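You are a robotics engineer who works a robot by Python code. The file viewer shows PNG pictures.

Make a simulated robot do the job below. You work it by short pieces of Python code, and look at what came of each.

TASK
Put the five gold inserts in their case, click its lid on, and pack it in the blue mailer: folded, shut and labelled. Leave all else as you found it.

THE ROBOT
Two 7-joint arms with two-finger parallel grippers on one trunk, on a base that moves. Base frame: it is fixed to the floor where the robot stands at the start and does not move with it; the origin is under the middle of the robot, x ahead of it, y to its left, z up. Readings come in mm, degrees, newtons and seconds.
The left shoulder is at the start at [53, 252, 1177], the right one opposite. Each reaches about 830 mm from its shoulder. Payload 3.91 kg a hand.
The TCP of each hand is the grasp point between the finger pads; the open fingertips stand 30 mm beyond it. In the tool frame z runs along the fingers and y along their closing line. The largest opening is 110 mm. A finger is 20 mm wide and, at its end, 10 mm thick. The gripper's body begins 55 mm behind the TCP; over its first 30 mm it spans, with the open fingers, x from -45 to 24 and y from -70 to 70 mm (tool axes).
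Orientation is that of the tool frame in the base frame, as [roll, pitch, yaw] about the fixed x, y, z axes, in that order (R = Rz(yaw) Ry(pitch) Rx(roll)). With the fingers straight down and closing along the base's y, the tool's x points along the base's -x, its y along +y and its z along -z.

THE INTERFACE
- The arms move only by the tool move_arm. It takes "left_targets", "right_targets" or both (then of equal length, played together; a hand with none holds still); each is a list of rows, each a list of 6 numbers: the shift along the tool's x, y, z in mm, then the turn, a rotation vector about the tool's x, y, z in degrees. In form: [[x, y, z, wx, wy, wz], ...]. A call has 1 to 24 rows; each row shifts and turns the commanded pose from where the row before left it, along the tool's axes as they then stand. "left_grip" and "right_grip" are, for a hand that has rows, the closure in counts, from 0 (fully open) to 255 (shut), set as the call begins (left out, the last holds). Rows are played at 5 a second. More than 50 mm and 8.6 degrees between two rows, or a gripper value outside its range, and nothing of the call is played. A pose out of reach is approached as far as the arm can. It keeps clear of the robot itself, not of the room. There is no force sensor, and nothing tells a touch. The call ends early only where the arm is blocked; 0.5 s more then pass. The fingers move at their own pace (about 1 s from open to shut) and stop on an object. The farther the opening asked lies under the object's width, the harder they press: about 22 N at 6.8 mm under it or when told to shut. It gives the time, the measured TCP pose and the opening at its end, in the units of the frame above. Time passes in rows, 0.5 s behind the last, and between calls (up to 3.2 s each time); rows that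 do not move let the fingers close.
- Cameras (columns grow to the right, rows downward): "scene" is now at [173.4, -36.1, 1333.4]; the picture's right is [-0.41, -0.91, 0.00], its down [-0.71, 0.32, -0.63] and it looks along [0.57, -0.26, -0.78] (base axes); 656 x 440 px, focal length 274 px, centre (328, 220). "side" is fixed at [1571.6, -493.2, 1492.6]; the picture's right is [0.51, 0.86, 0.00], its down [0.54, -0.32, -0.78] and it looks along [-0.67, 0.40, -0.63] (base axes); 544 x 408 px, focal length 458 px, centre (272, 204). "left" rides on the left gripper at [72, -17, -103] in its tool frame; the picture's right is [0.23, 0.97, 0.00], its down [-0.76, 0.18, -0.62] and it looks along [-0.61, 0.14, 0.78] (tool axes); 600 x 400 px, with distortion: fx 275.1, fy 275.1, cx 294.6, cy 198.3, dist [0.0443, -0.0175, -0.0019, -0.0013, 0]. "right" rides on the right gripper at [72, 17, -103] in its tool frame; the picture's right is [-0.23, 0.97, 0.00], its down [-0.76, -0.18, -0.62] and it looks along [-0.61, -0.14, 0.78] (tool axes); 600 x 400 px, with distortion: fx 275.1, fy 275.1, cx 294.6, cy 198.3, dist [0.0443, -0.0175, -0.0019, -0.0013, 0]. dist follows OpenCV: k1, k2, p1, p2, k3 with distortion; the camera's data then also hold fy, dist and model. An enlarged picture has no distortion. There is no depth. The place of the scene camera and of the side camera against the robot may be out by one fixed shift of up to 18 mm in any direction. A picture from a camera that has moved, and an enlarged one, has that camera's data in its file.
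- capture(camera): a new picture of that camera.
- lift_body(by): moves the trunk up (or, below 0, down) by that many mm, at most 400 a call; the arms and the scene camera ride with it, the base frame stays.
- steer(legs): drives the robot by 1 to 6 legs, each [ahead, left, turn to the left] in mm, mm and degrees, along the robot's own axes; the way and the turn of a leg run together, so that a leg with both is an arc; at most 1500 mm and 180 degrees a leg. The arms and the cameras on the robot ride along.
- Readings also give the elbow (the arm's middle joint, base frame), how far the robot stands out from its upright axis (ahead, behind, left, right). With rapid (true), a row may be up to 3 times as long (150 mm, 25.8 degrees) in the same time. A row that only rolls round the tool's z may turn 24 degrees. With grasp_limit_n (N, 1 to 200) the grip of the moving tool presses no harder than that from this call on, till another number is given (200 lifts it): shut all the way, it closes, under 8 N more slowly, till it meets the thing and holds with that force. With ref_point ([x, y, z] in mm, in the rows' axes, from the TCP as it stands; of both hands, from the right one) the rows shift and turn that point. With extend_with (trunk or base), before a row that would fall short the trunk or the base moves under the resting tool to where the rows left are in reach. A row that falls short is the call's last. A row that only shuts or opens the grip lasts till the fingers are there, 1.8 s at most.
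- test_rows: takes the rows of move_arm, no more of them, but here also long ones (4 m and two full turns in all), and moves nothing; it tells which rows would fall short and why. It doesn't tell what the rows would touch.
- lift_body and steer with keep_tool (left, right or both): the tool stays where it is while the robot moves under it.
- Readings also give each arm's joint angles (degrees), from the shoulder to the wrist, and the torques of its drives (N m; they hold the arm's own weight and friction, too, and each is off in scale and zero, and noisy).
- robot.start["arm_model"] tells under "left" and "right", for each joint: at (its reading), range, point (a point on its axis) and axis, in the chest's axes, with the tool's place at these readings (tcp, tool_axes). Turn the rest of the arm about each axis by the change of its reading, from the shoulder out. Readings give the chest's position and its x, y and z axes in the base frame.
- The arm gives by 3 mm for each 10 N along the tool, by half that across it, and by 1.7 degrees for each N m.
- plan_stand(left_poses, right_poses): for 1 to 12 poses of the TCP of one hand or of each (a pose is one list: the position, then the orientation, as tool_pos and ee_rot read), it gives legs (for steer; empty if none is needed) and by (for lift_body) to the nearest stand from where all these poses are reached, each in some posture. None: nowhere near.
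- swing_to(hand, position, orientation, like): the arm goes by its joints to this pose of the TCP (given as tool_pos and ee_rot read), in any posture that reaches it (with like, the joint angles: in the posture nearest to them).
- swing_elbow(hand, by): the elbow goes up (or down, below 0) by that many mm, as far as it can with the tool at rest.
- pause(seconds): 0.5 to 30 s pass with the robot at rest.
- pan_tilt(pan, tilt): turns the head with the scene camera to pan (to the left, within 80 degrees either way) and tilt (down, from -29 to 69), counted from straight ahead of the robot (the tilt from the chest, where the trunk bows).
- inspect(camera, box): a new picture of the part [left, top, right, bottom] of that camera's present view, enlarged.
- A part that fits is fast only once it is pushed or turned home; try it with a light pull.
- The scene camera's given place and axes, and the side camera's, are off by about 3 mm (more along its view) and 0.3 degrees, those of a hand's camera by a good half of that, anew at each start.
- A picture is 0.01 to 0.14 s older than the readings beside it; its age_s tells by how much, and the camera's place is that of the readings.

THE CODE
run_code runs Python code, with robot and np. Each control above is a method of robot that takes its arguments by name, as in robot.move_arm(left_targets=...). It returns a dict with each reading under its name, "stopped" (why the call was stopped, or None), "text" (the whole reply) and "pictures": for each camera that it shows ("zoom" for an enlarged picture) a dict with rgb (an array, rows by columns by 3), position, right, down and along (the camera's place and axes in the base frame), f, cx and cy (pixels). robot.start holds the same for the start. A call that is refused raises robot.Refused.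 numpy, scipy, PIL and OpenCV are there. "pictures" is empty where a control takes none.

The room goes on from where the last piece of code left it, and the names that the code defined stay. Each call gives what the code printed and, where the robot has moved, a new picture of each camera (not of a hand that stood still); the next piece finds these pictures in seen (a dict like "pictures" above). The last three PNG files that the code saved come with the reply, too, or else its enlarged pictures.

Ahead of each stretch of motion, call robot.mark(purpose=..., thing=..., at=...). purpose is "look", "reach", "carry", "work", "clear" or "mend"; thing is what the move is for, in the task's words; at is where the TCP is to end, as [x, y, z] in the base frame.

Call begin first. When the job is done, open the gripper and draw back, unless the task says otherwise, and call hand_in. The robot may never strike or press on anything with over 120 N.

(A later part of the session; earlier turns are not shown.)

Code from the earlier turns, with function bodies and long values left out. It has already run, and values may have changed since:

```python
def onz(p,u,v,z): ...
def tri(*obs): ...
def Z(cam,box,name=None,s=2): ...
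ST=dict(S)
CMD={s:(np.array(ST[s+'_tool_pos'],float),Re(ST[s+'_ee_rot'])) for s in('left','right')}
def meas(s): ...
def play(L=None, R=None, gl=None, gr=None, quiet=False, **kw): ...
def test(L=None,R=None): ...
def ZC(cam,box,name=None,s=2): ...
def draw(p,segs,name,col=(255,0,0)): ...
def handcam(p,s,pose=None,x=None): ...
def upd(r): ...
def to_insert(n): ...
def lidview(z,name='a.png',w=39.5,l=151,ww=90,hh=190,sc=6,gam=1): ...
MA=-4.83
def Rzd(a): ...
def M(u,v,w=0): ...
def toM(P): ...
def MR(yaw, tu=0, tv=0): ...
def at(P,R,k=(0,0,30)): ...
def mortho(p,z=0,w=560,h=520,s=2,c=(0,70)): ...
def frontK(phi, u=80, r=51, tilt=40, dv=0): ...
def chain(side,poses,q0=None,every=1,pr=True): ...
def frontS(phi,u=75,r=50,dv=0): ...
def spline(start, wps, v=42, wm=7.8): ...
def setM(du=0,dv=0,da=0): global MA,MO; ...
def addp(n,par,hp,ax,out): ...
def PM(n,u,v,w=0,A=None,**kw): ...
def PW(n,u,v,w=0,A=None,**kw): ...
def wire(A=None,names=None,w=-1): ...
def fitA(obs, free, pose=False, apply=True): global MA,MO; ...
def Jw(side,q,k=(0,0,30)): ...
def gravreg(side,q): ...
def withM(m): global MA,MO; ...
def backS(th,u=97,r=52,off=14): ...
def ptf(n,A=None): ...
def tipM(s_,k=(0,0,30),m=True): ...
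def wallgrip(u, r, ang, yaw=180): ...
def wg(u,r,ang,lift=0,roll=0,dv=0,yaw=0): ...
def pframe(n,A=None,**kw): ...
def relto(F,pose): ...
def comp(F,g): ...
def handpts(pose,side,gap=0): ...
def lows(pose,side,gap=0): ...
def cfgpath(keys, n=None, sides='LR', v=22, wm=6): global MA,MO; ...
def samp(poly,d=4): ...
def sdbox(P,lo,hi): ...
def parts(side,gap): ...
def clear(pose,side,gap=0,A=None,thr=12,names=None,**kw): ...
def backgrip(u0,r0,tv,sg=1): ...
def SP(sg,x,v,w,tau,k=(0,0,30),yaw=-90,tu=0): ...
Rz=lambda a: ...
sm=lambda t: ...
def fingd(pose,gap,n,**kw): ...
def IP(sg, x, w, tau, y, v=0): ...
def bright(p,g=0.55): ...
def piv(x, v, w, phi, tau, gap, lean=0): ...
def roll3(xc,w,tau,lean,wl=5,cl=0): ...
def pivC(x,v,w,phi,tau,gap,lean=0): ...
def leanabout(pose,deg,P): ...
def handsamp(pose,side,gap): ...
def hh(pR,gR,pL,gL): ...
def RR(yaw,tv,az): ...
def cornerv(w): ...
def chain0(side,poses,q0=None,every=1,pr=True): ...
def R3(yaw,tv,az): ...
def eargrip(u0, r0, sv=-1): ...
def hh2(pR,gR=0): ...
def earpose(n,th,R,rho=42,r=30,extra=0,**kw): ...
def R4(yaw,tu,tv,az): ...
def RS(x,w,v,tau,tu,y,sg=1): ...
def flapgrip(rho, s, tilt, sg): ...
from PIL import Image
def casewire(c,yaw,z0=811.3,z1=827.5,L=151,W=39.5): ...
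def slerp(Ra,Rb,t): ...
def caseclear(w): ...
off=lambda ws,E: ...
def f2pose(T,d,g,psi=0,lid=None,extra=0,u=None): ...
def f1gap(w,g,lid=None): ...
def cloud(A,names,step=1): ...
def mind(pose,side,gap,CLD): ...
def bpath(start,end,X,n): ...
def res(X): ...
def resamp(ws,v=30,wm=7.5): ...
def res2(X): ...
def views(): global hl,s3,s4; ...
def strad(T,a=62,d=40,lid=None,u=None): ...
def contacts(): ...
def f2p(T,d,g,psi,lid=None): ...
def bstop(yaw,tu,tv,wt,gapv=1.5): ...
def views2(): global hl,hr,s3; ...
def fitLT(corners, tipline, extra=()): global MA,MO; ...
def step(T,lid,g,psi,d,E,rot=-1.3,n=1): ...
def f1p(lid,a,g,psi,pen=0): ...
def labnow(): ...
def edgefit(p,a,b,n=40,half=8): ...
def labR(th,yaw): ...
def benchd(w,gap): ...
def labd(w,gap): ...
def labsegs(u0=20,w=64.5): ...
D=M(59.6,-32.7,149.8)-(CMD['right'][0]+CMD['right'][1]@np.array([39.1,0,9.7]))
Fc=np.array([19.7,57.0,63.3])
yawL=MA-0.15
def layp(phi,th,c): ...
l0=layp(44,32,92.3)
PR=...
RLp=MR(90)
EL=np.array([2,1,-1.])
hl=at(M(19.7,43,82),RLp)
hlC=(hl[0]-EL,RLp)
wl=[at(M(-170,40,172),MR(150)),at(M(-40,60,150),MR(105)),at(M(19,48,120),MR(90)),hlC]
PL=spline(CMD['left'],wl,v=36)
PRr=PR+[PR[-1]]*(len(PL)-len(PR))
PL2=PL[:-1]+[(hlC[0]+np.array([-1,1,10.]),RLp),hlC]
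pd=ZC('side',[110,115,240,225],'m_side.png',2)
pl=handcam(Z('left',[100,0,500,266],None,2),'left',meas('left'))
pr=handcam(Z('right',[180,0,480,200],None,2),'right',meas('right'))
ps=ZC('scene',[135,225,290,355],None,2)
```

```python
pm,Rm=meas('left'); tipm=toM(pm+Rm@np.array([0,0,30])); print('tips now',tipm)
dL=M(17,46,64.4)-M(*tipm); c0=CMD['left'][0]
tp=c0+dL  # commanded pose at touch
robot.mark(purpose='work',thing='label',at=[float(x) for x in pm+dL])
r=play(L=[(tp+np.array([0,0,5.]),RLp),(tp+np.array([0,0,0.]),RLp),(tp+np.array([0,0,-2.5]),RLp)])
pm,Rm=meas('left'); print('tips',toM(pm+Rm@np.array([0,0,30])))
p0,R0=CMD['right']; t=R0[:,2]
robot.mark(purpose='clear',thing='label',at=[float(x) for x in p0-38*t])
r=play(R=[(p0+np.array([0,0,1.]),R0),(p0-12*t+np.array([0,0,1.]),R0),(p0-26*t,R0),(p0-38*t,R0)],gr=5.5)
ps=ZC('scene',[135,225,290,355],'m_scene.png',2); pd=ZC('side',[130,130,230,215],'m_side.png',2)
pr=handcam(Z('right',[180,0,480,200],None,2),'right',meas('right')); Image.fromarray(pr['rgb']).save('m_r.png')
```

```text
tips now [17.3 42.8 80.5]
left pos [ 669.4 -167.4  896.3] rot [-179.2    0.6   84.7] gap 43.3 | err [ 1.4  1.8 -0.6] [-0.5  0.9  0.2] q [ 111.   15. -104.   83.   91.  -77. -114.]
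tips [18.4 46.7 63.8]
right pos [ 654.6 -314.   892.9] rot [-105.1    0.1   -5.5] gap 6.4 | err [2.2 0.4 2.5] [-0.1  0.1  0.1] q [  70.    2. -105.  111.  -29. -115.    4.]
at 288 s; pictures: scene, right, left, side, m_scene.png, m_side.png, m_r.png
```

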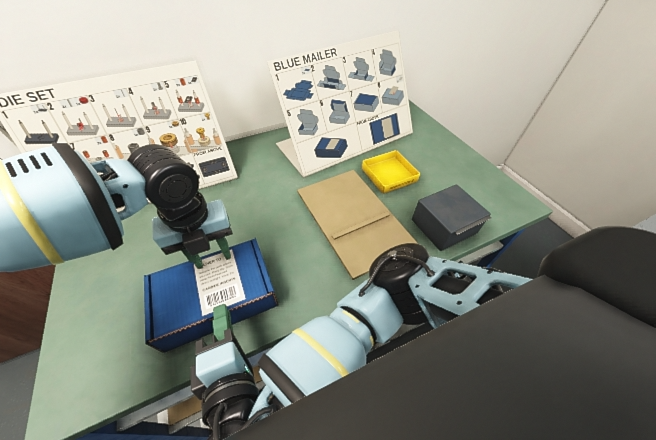

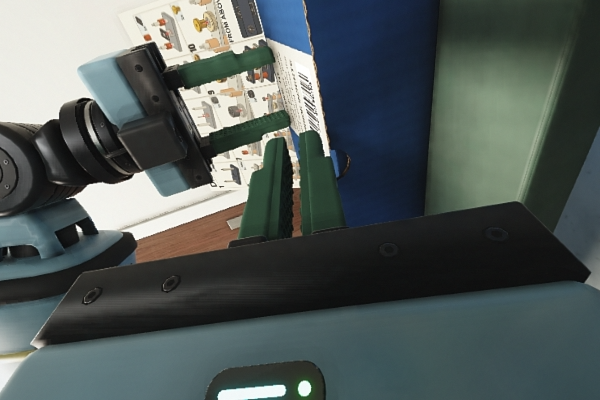

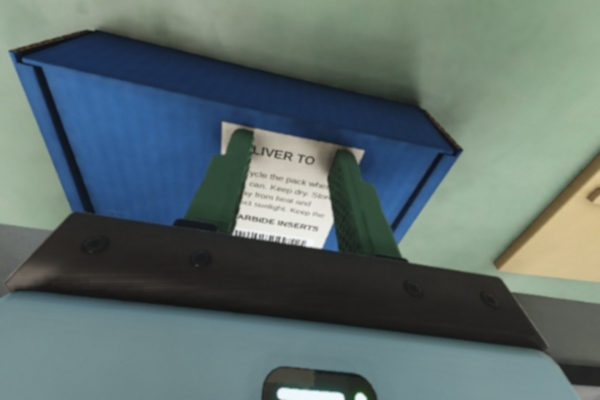

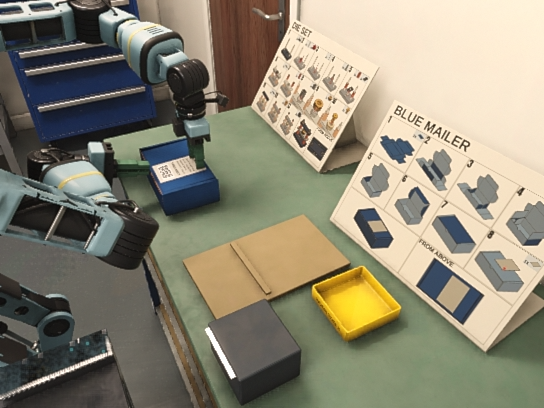

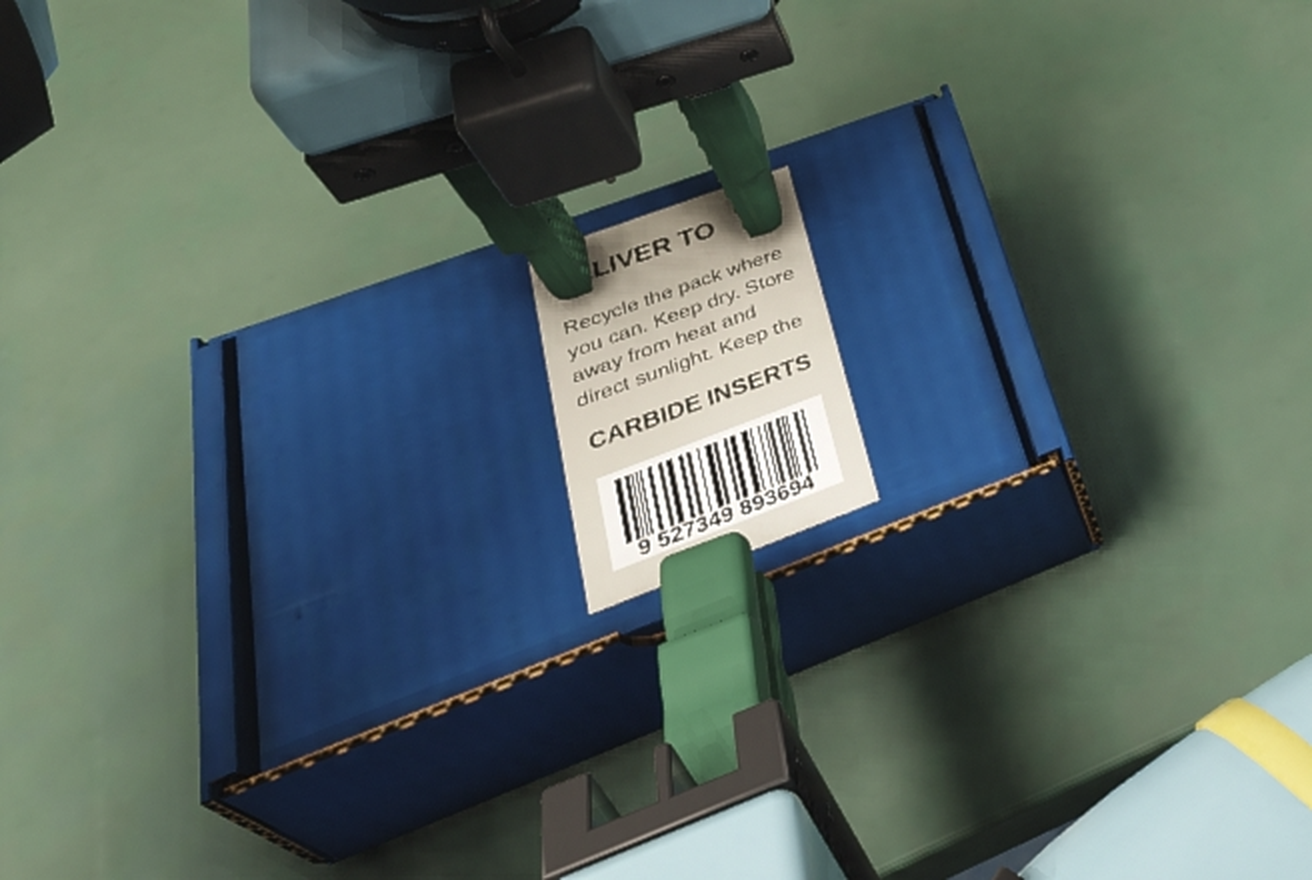

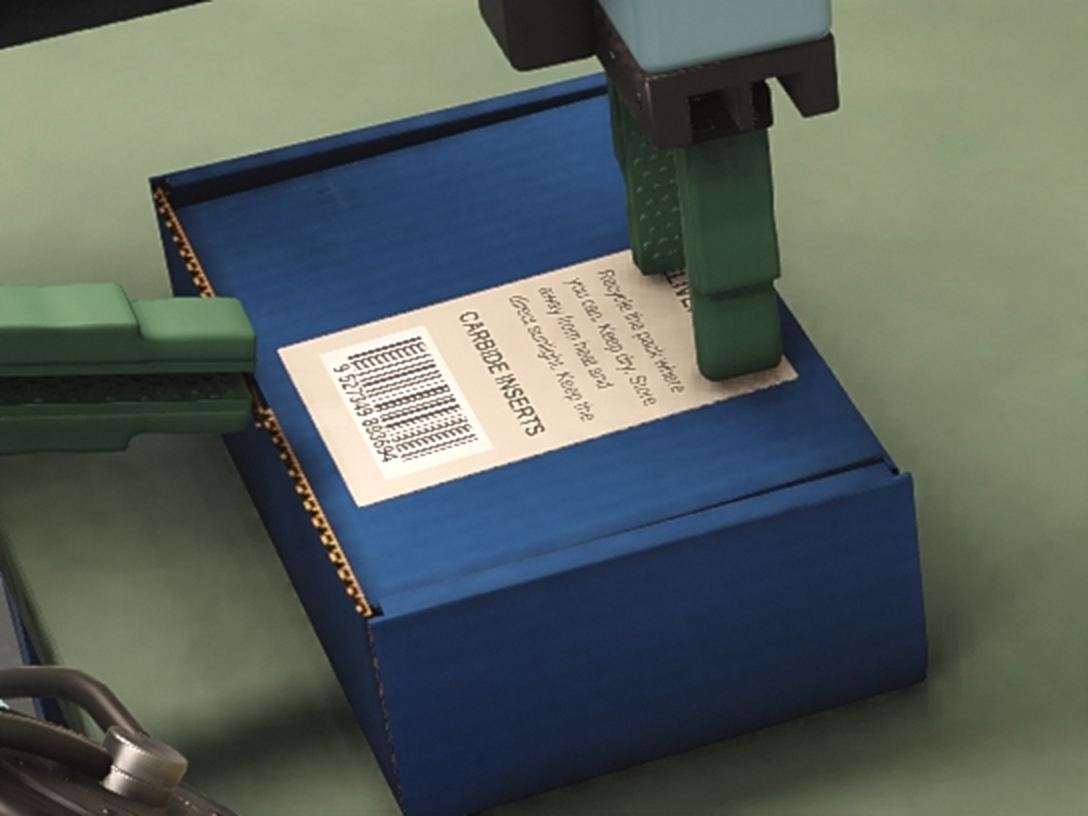

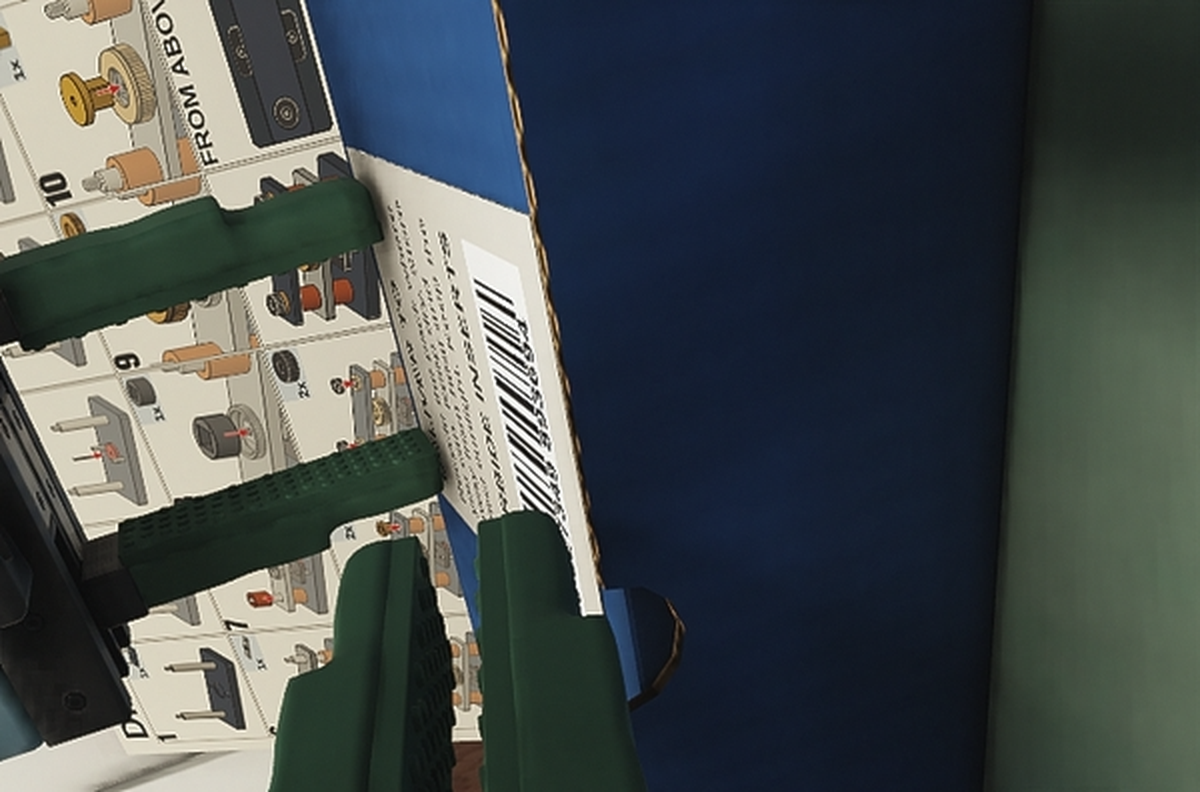

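```python
for k,(a,b) in {'nearL':((589,614),(277,351)),'nearR':((879,500),(359,506)),'farR':((790,166),(798,379)),'boxBR':((946,85),(912,474)),'boxFR':((1072,459),(371,618)),'boxFL':((202,803),(149,178))}.items():
    X,e=tri((ps,*a),(pd,*b)); print(k,np.round(toM(X),1),e)
X,e=tri((ps,879,500),(pd,359,506),(pr,529,214)); print(np.round(toM(X),1),e)
print({k:v for k,v in ST.items() if 'torq' in k})
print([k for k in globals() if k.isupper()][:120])
```

```text
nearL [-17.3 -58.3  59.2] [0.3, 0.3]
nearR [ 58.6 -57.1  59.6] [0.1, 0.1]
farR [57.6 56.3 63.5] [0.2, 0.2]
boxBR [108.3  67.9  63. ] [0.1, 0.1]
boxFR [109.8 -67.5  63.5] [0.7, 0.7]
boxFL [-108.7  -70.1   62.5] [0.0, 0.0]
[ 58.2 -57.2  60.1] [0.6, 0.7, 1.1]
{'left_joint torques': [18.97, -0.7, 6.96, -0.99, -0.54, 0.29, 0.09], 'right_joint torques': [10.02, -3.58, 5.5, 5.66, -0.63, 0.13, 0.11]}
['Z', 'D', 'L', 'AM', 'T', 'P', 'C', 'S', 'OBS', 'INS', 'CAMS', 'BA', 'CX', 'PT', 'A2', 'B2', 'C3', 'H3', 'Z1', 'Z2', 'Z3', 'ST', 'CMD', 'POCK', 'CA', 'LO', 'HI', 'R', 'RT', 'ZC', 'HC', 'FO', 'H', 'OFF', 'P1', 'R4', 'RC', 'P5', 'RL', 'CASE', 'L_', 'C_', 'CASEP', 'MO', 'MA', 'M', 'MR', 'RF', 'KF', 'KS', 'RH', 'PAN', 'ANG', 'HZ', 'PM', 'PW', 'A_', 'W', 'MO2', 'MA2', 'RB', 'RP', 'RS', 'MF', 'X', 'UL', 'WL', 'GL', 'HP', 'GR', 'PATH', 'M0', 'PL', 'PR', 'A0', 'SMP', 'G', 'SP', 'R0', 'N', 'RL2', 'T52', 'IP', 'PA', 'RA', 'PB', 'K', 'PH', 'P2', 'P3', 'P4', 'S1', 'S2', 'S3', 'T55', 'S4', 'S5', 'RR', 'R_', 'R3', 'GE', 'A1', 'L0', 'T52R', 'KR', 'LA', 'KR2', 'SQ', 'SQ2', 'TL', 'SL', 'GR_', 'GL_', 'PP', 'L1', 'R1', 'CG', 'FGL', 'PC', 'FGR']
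at 288 s; pictures: none, as the robot has not moved
```

```python
ev=M(0,1,0)-M(0,0,0); eu=M(1,0,0)-M(0,0,0); ez=np.array([0,0,1.])
def dabp(v,h,slope=0.036,u=0): return (tp+(v-46)*ev+u*eu+ez*(h-slope*(46-v)),RLp)
robot.mark(purpose='work',thing='label',at=[float(x) for x in dabp(26,0)[0]])
r=play(L=[dabp(46,4),dabp(27,4),dabp(26,-1),dabp(26,-3)])
pm,Rm=meas('left'); print('tips',toM(pm+Rm@np.array([0,0,30])),ST['left_joint torques'])
ps=ZC('scene',[135,225,290,355],'m_scene.png',2); pd=ZC('side',[130,130,230,215],'m_side.png',2)
pr=handcam(Z('right',[180,0,480,200],None,2),'right',meas('right')); Image.fromarray(pr['rgb']).save('m_r.png')
```

```text
left pos [ 666.1 -186.2  896.6] rot [-179.2    0.3   84.8] gap 43.2 | err [0.  2.9 0.9] [-0.2  0.8  0.3] q [ 112.   17. -105.   88.   90.  -75. -110.]
tips [16.9 27.8 64.1] [16.55, -1.07, 6.32, 0.66, 0.21, 0.24, 0.09]
at 289 s; pictures: scene, left, side, m_scene.png, m_side.png, m_r.png
```

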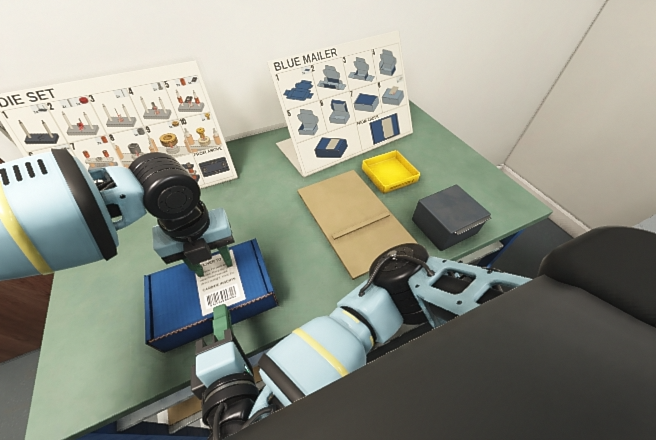

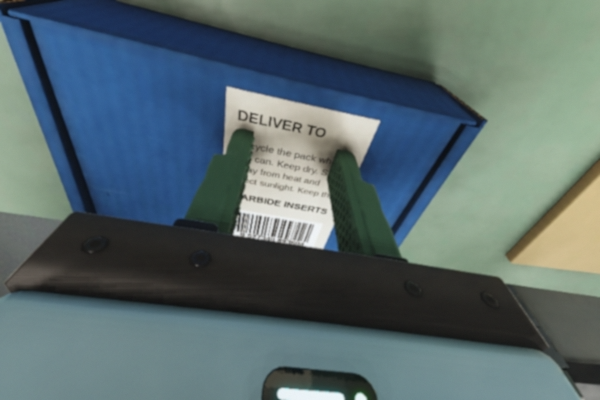

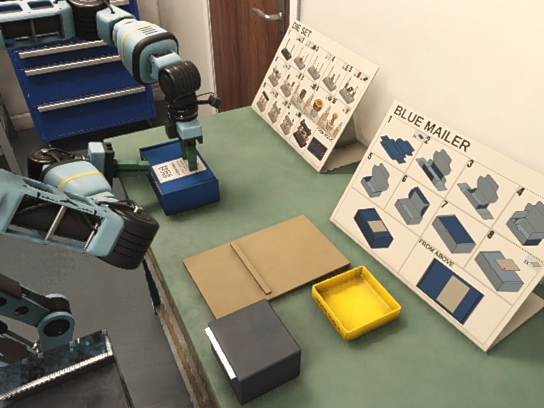

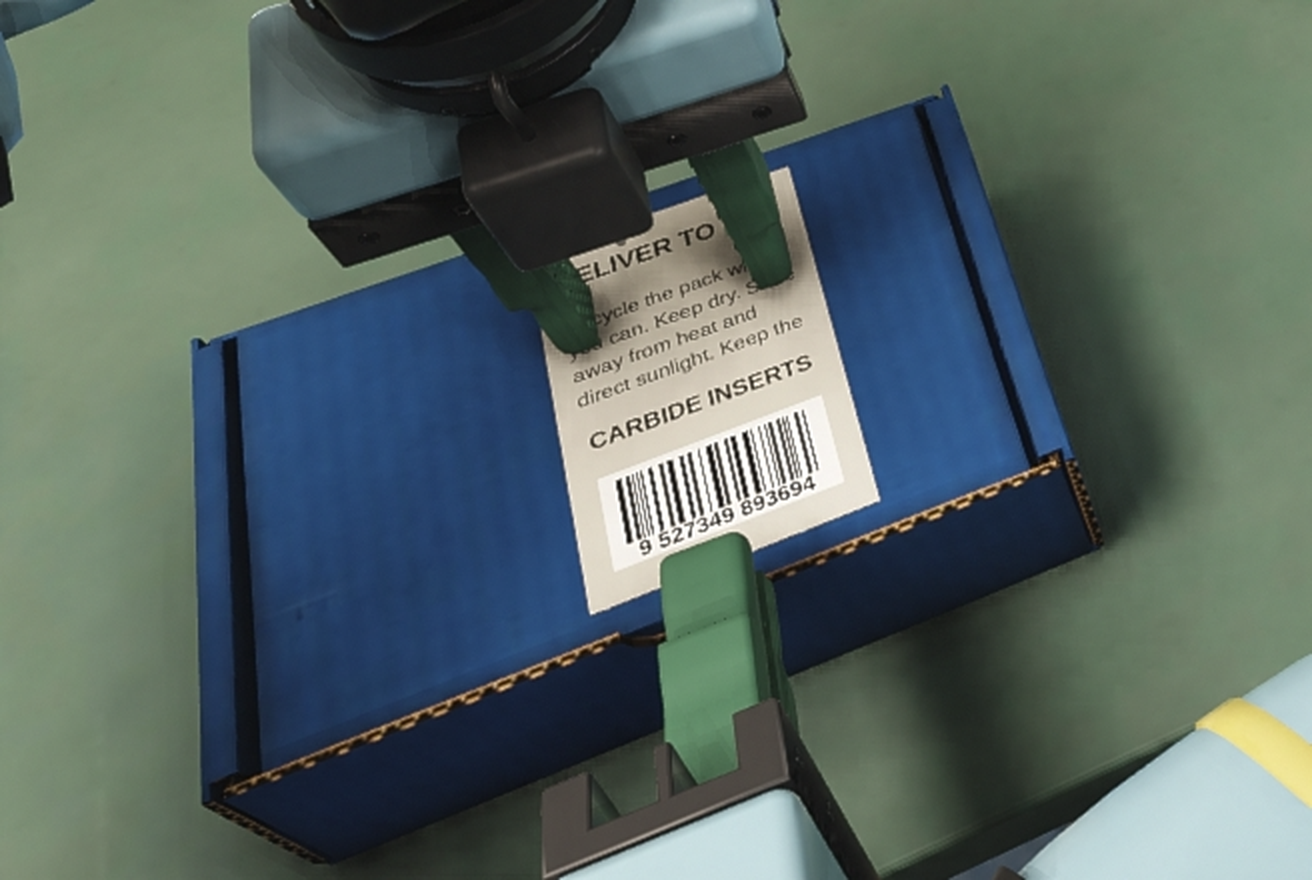

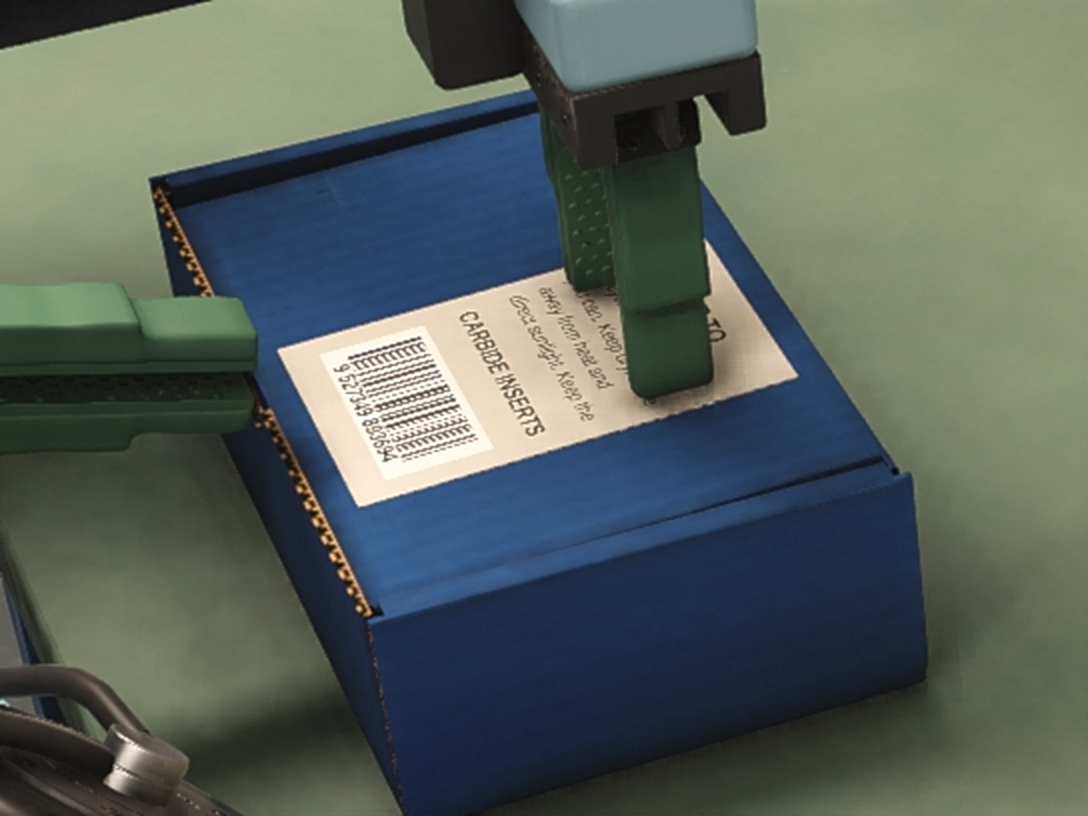

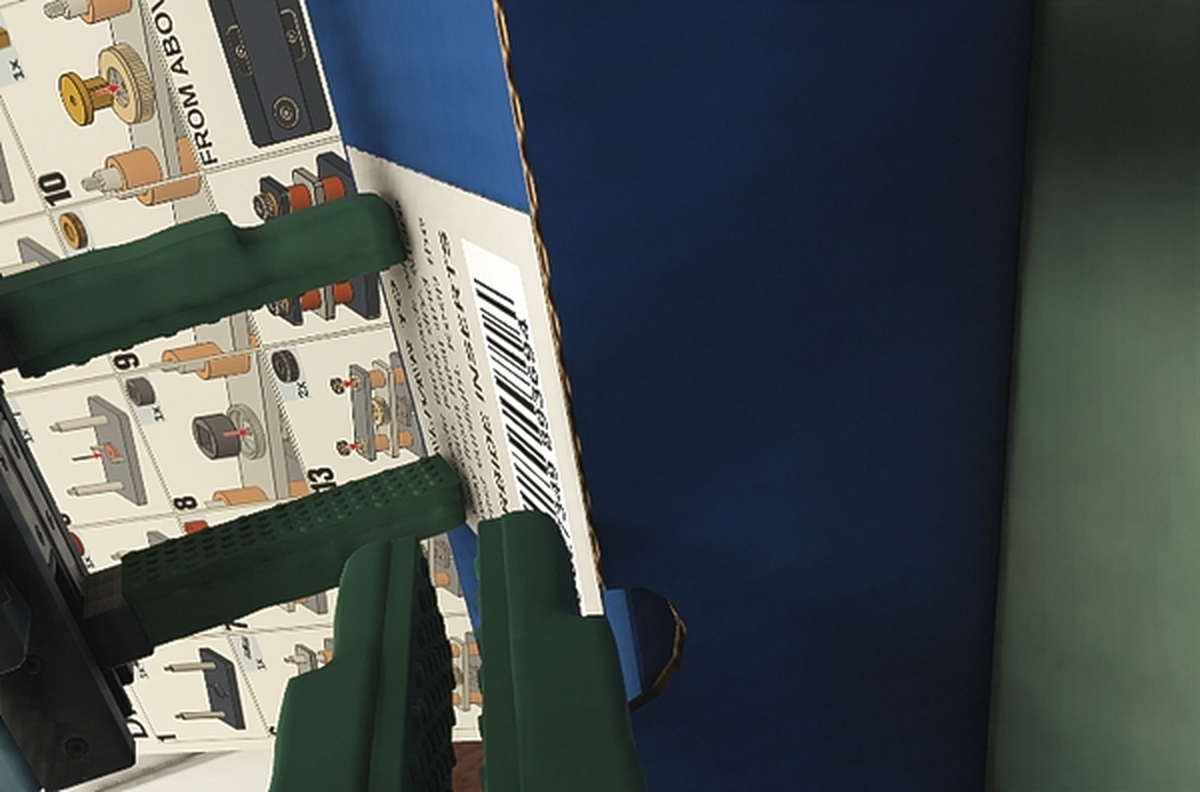

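```python
def dabs(v0,vs,h=-2.7):
    P=[]
    for v in vs:
        P+=[dabp(v0,4.5),dabp(v,4),dabp(v,h),dabp(v,h)]; v0=v
    return P
PL=dabs(26,[7,-12,-30,-48])
wr=[at(M(75,-82,110),labR(22,MA+4)),at(M(180,-60,185),labR(45,MA+8)),at(M(265,-20,215),labR(62,MA+8))]
PRo=spline(CMD['right'],wr,v=36); print(len(PRo),len(PL))
PRr=PRo+[PRo[-1]]*(len(PL)-len(PRo))
print(test(L=PL,R=PRr))
print(hh(CMD['right'],110,CMD['left'],44),clear(CMD['right'],'right',110,thr=20))
for a,b in zip(PRo,PL): print(np.round(toM(a[0])),hh(a,110,b,44),clear(a,'right',110,thr=20))
chain0('right',PRo,every=2)
```

```text
9 16
right hand would fall short: row 5, 6, 7, 8 (row 5: joint 4, 6 at its end (1 is at the shoulder); short by 13.0 mm and 2.0 degrees; another posture of the arm reaches the last pose; with extend_with the robot looks for a place from which the rows are in reach)
('tip-', 37.3) {'tip+:front': 18.5, 'tip+:table': 19.8}
[  45. -104.  105.] ('tip-', 35.5) {}
[  74. -104.  123.] ('tip-', 31.2) {}
[ 102. -101.  143.] ('tip-', 27.4) {}
[129. -96. 163.] ('tip-', 32.1) {}
[156. -87. 183.] ('tip-', 52.9) {}
[183. -76. 200.] ('tip-', 80.4) {}
[211. -63. 215.] ('tip-', 110.9) {}
[239. -49. 229.] ('bump', 131.7) {}
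[267. -34. 241.] ('bump', 152.6) {}
0 [  71.    7. -102.  120.  -27. -115.    1.] 0.0 elbow [ 966. -413.  952.] wrist [ 670. -500.  968.]
2 [  73.   18.  -93.  136.  -14. -115.   -5.] 0.0 elbow [1028. -413.  970.] wrist [ 736. -491. 1034.]
4 [  75.   27.  -76.  144.   10. -114.  -12.] 4.1 elbow [1078. -417.  995.] wrist [ 792. -458. 1105.]
6 [  76.   36.  -57.  144.   36. -112.  -19.] 1.2 elbow [1128. -432. 1023.] wrist [ 854. -415. 1165.]
8 [  79.   43.  -45.  135.   58. -111.  -28.] 0.0 elbow [1164. -447. 1054.] wrist [ 913. -361. 1212.]
at 289 s; pictures: scene, side
```

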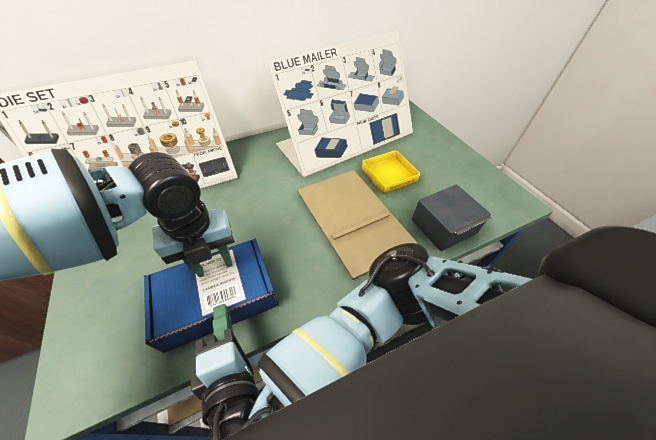

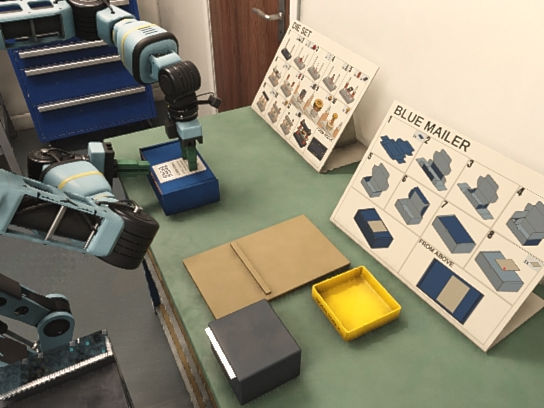

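```python
wr=[at(M(105,-82,92),labR(26,MA+8)),at(M(215,-45,125),labR(46,MA+14)),at(M(285,25,175),labR(58,MA+14))]
PRo=spline(CMD['right'],wr,v=36); print(len(PRo),len(PL))
PRr=PRo+[PRo[-1]]*(len(PL)-len(PRo))
print(test(L=PL,R=PRr))
for a,b in zip(PRo,PL): print(np.round(toM(a[0])),hh(a,110,b,44),clear(a,'right',110,thr=25))
chain0('right',PRo,every=1)
```

```text
10 16
every row is in reach
[  48. -103.   94.] ('tip-', 37.9) {'tip+:front': 24.2}
[  81. -103.  101.] ('tip-', 31.4) {}
[ 112. -100.  109.] ('tip-', 28.2) {}
[144. -94. 119.] ('tip-', 40.2) {}
[173. -83. 129.] ('tip-', 63.3) {}
[200. -69. 142.] ('tip-', 88.3) {}
[224. -51. 156.] ('tip-', 111.7) {}
[247. -32. 170.] ('bump', 131.5) {}
[269. -12. 185.] ('bump', 150.2) {}
[289.  10. 200.] ('bump', 174.2) {}
0 [  71.    8. -104.  119.  -26. -113.    3.] 0.0 elbow [ 972. -412.  954.] wrist [ 675. -499.  959.]
1 [  73.   15. -102.  127.  -22. -111.    1.] 0.0 elbow [1012. -413.  963.] wrist [ 716. -497.  979.]
2 [  74.   22. -100.  135.  -16. -108.   -0.] 0.0 elbow [1054. -417.  978.] wrist [ 755. -491. 1000.]
3 [  76.   30.  -96.  140.   -7. -103.   -2.] 0.0 elbow [1095. -425.  998.] wrist [ 792. -479. 1023.]
4 [ 79.  38. -92. 143.   4. -98.  -4.] 0.0 elbow [1132. -436. 1023.] wrist [ 826. -462. 1048.]
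5 [ 83.  44. -87. 144.  16. -92.  -7.] 0.6 elbow [1163. -448. 1052.] wrist [ 855. -438. 1072.]
6 [ 87.  50. -83. 143.  27. -86. -12.] 0.0 elbow [1187. -460. 1079.] wrist [ 882. -414. 1096.]
7 [ 90.  54. -80. 140.  39. -82. -18.] 0.0 elbow [1203. -471. 1102.] wrist [ 906. -387. 1120.]
8 [ 94.  57. -77. 135.  49. -80. -24.] 0.0 elbow [1212. -479. 1120.] wrist [ 929. -359. 1142.]
9 [ 97.  58. -76. 130.  58. -79. -31.] 0.0 elbow [1217. -482. 1133.] wrist [ 950. -330. 1164.]
at 289 s; pictures: scene, side
```

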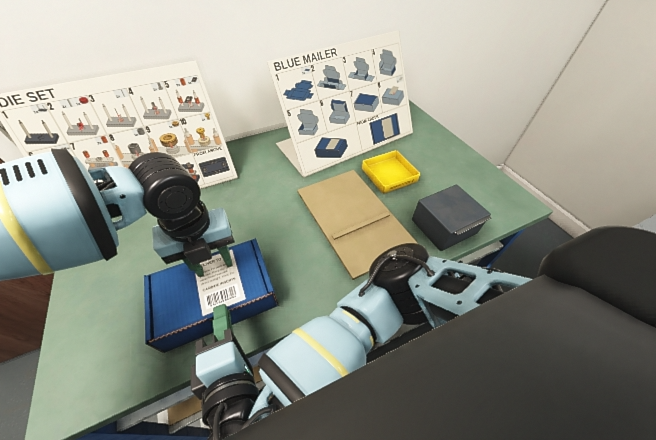

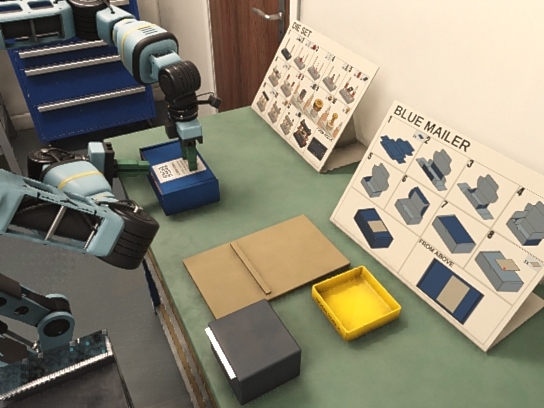

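```python
robot.mark(purpose='work',thing='label',at=[float(x) for x in dabp(-48,0)[0]])
r=play(L=PL,R=PRo,gr=110)
pm,Rm=meas('left'); print('tips',toM(pm+Rm@np.array([0,0,30])),ST['left_joint torques'])
ps=ZC('scene',[135,225,290,355],'m_scene.png',2)
```

```text
left pos [ 659.  -261.7  892.7] rot [-179.2    0.4   84.7] gap 43.4 | err [-0.   1.1 -0.6] [-0.3  0.8  0.2] q [ 113.   21. -107.  106.   86.  -74.  -96.]
right pos [ 936.2 -227.9 1003.6] rot [-148.1    0.1    8.7] gap 109.4 | err [1.5 2.4 0.7] [-0.1  0.1  0.2] q [ 85.  55. -60. 129.  56. -86. -37.]
tips [ 17.  -48.1  60.2] [16.86, 0.41, 6.22, -0.45, -0.03, -0.02, 0.01]
at 292 s; pictures: scene, right, left, side, m_scene.png
```

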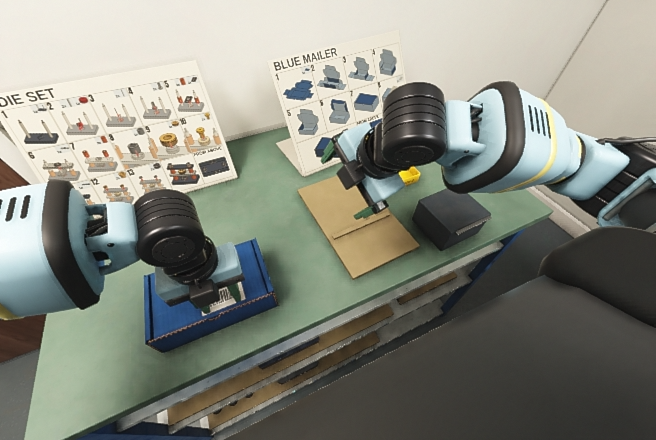

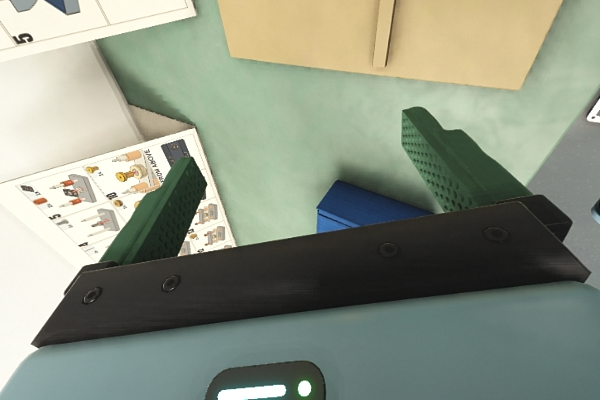

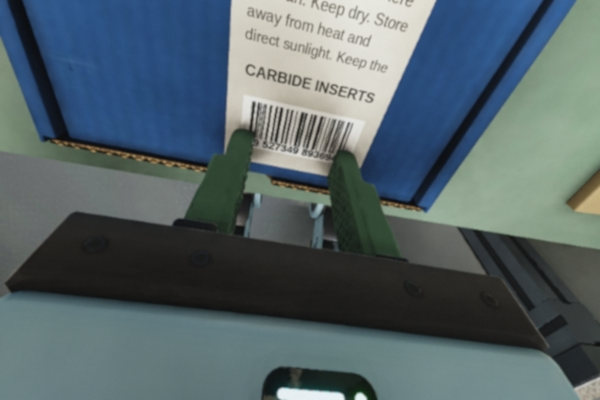

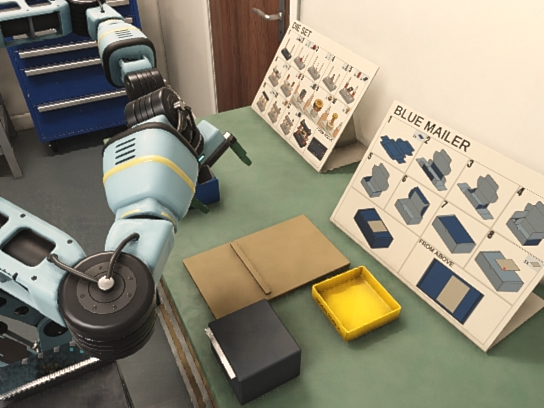

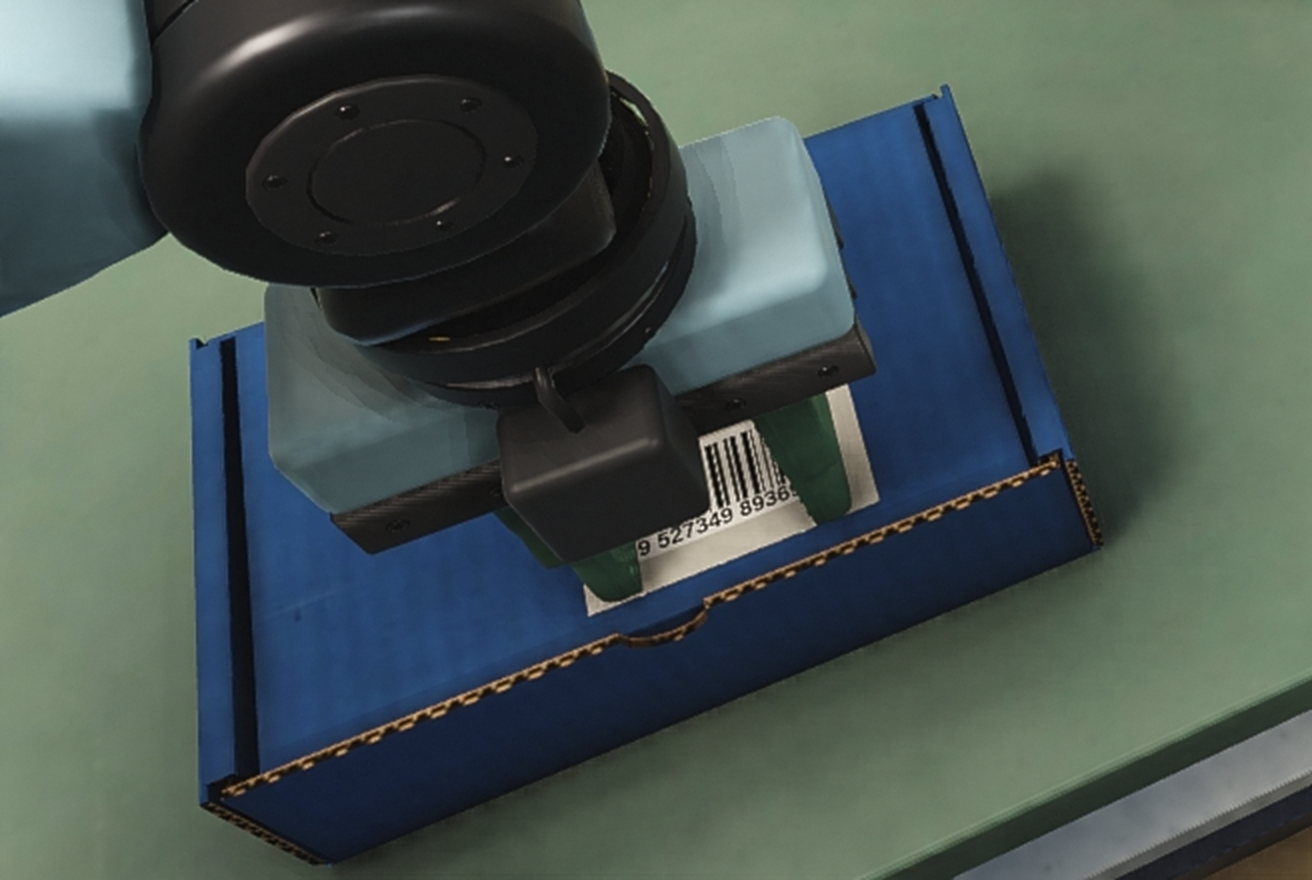

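```python
robot.mark(purpose='work',thing='label',at=[float(x) for x in dabp(46,0)[0]])
r=play(L=[dabp(-48,6)],quiet=True)
P=[dabp(-47.5,5),dabp(-47,3),dabp(-47,-2.7),dabp(-47,-2.7)]+dabs(-47,[-28,-9,10,29,46])
r=play(L=P,gl=5)
pm,Rm=meas('left'); print('tips',toM(pm+Rm@np.array([0,0,30])),ST['left_joint torques'])
ps=ZC('scene',[135,225,290,355],'m_scene.png',2)
```

```text
left pos [ 667.1 -167.   896.4] rot [-179.3    0.7   84.7] gap 4.5 | err [-0.9  2.2 -0.3] [-0.6  0.8  0.2] q [ 112.   15. -105.   83.   92.  -76. -114.]
tips [16.1 46.8 63.9] [19.12, -0.43, 6.4, -1.22, 0.02, 0.18, -0.07]
at 298 s; pictures: scene, left, side, m_scene.png
```

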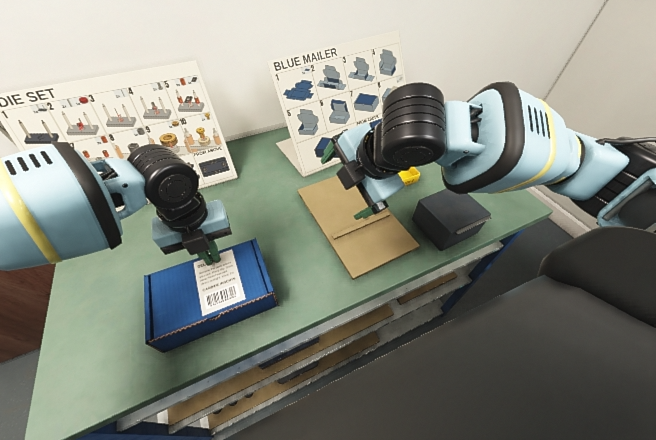

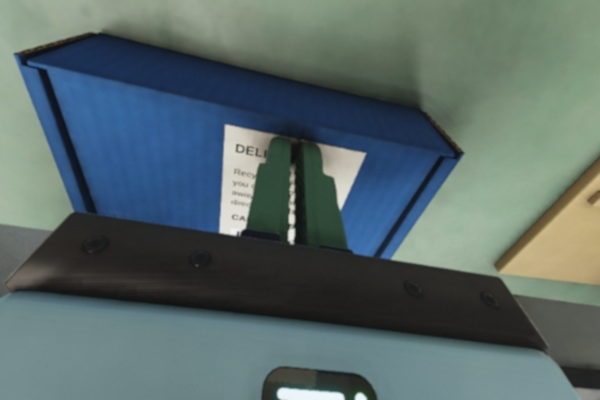

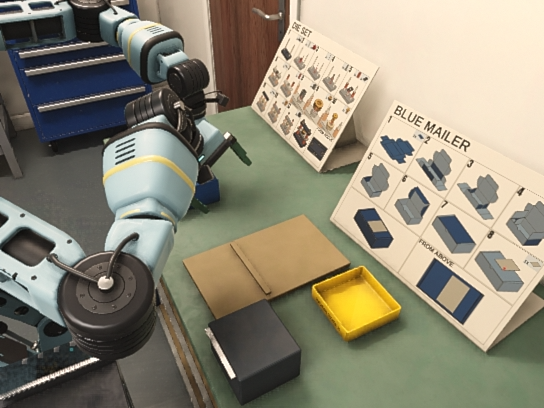

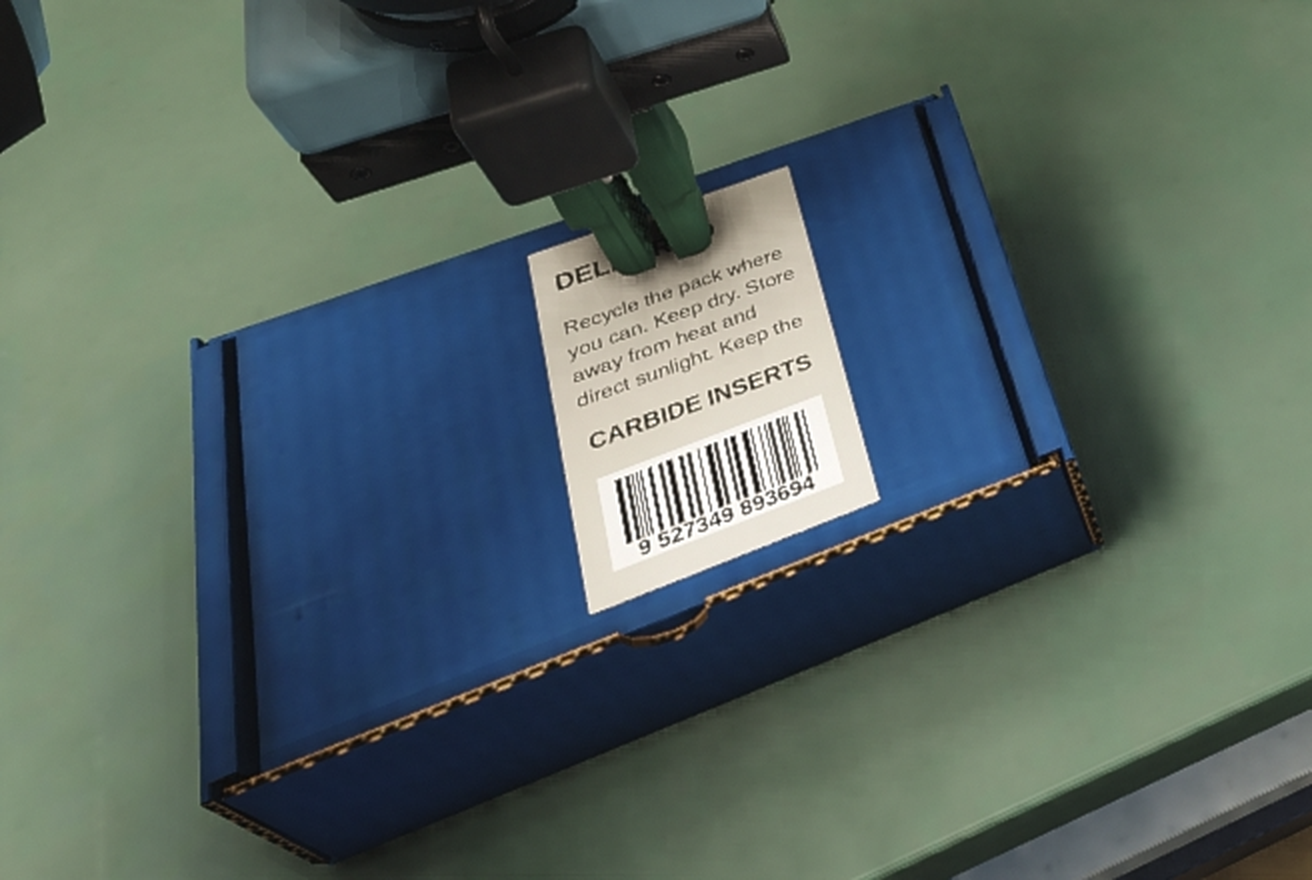

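```python
fin=at(M(-95,15,215),MR(100))
c0=CMD['left'][0]
P1=[(c0+ez*10,RLp),(c0+ez*36-eu*3,RLp)]
P2=spline(P1[-1],[at(M(0,40,165),MR(92)),fin],v=40)
print(test(L=P1+P2))
robot.mark(purpose='clear',thing='blue mailer',at=[float(x) for x in fin[0]])
r=play(L=P1,quiet=True)
r=play(L=P2,gl=110)
ps=ZC('scene',[135,225,290,355],'m_scene.png',2)
pl=handcam(Z('left',[230,0,590,240],None,2),'left',meas('left')); Image.fromarray(pl['rgb']).save('m_l.png')
```

```text
every row is in reach
left pos [ 557.9 -187.8 1045.1] rot [-179.3    0.5   94.6] gap 109.9 | err [ 4.8  0.6 -2.4] [-0.6  0.7  0.1] q [ 126.   36.  -98.  100.  101.  -89. -107.]
at 300 s; pictures: scene, left, side, m_scene.png, m_l.png
```

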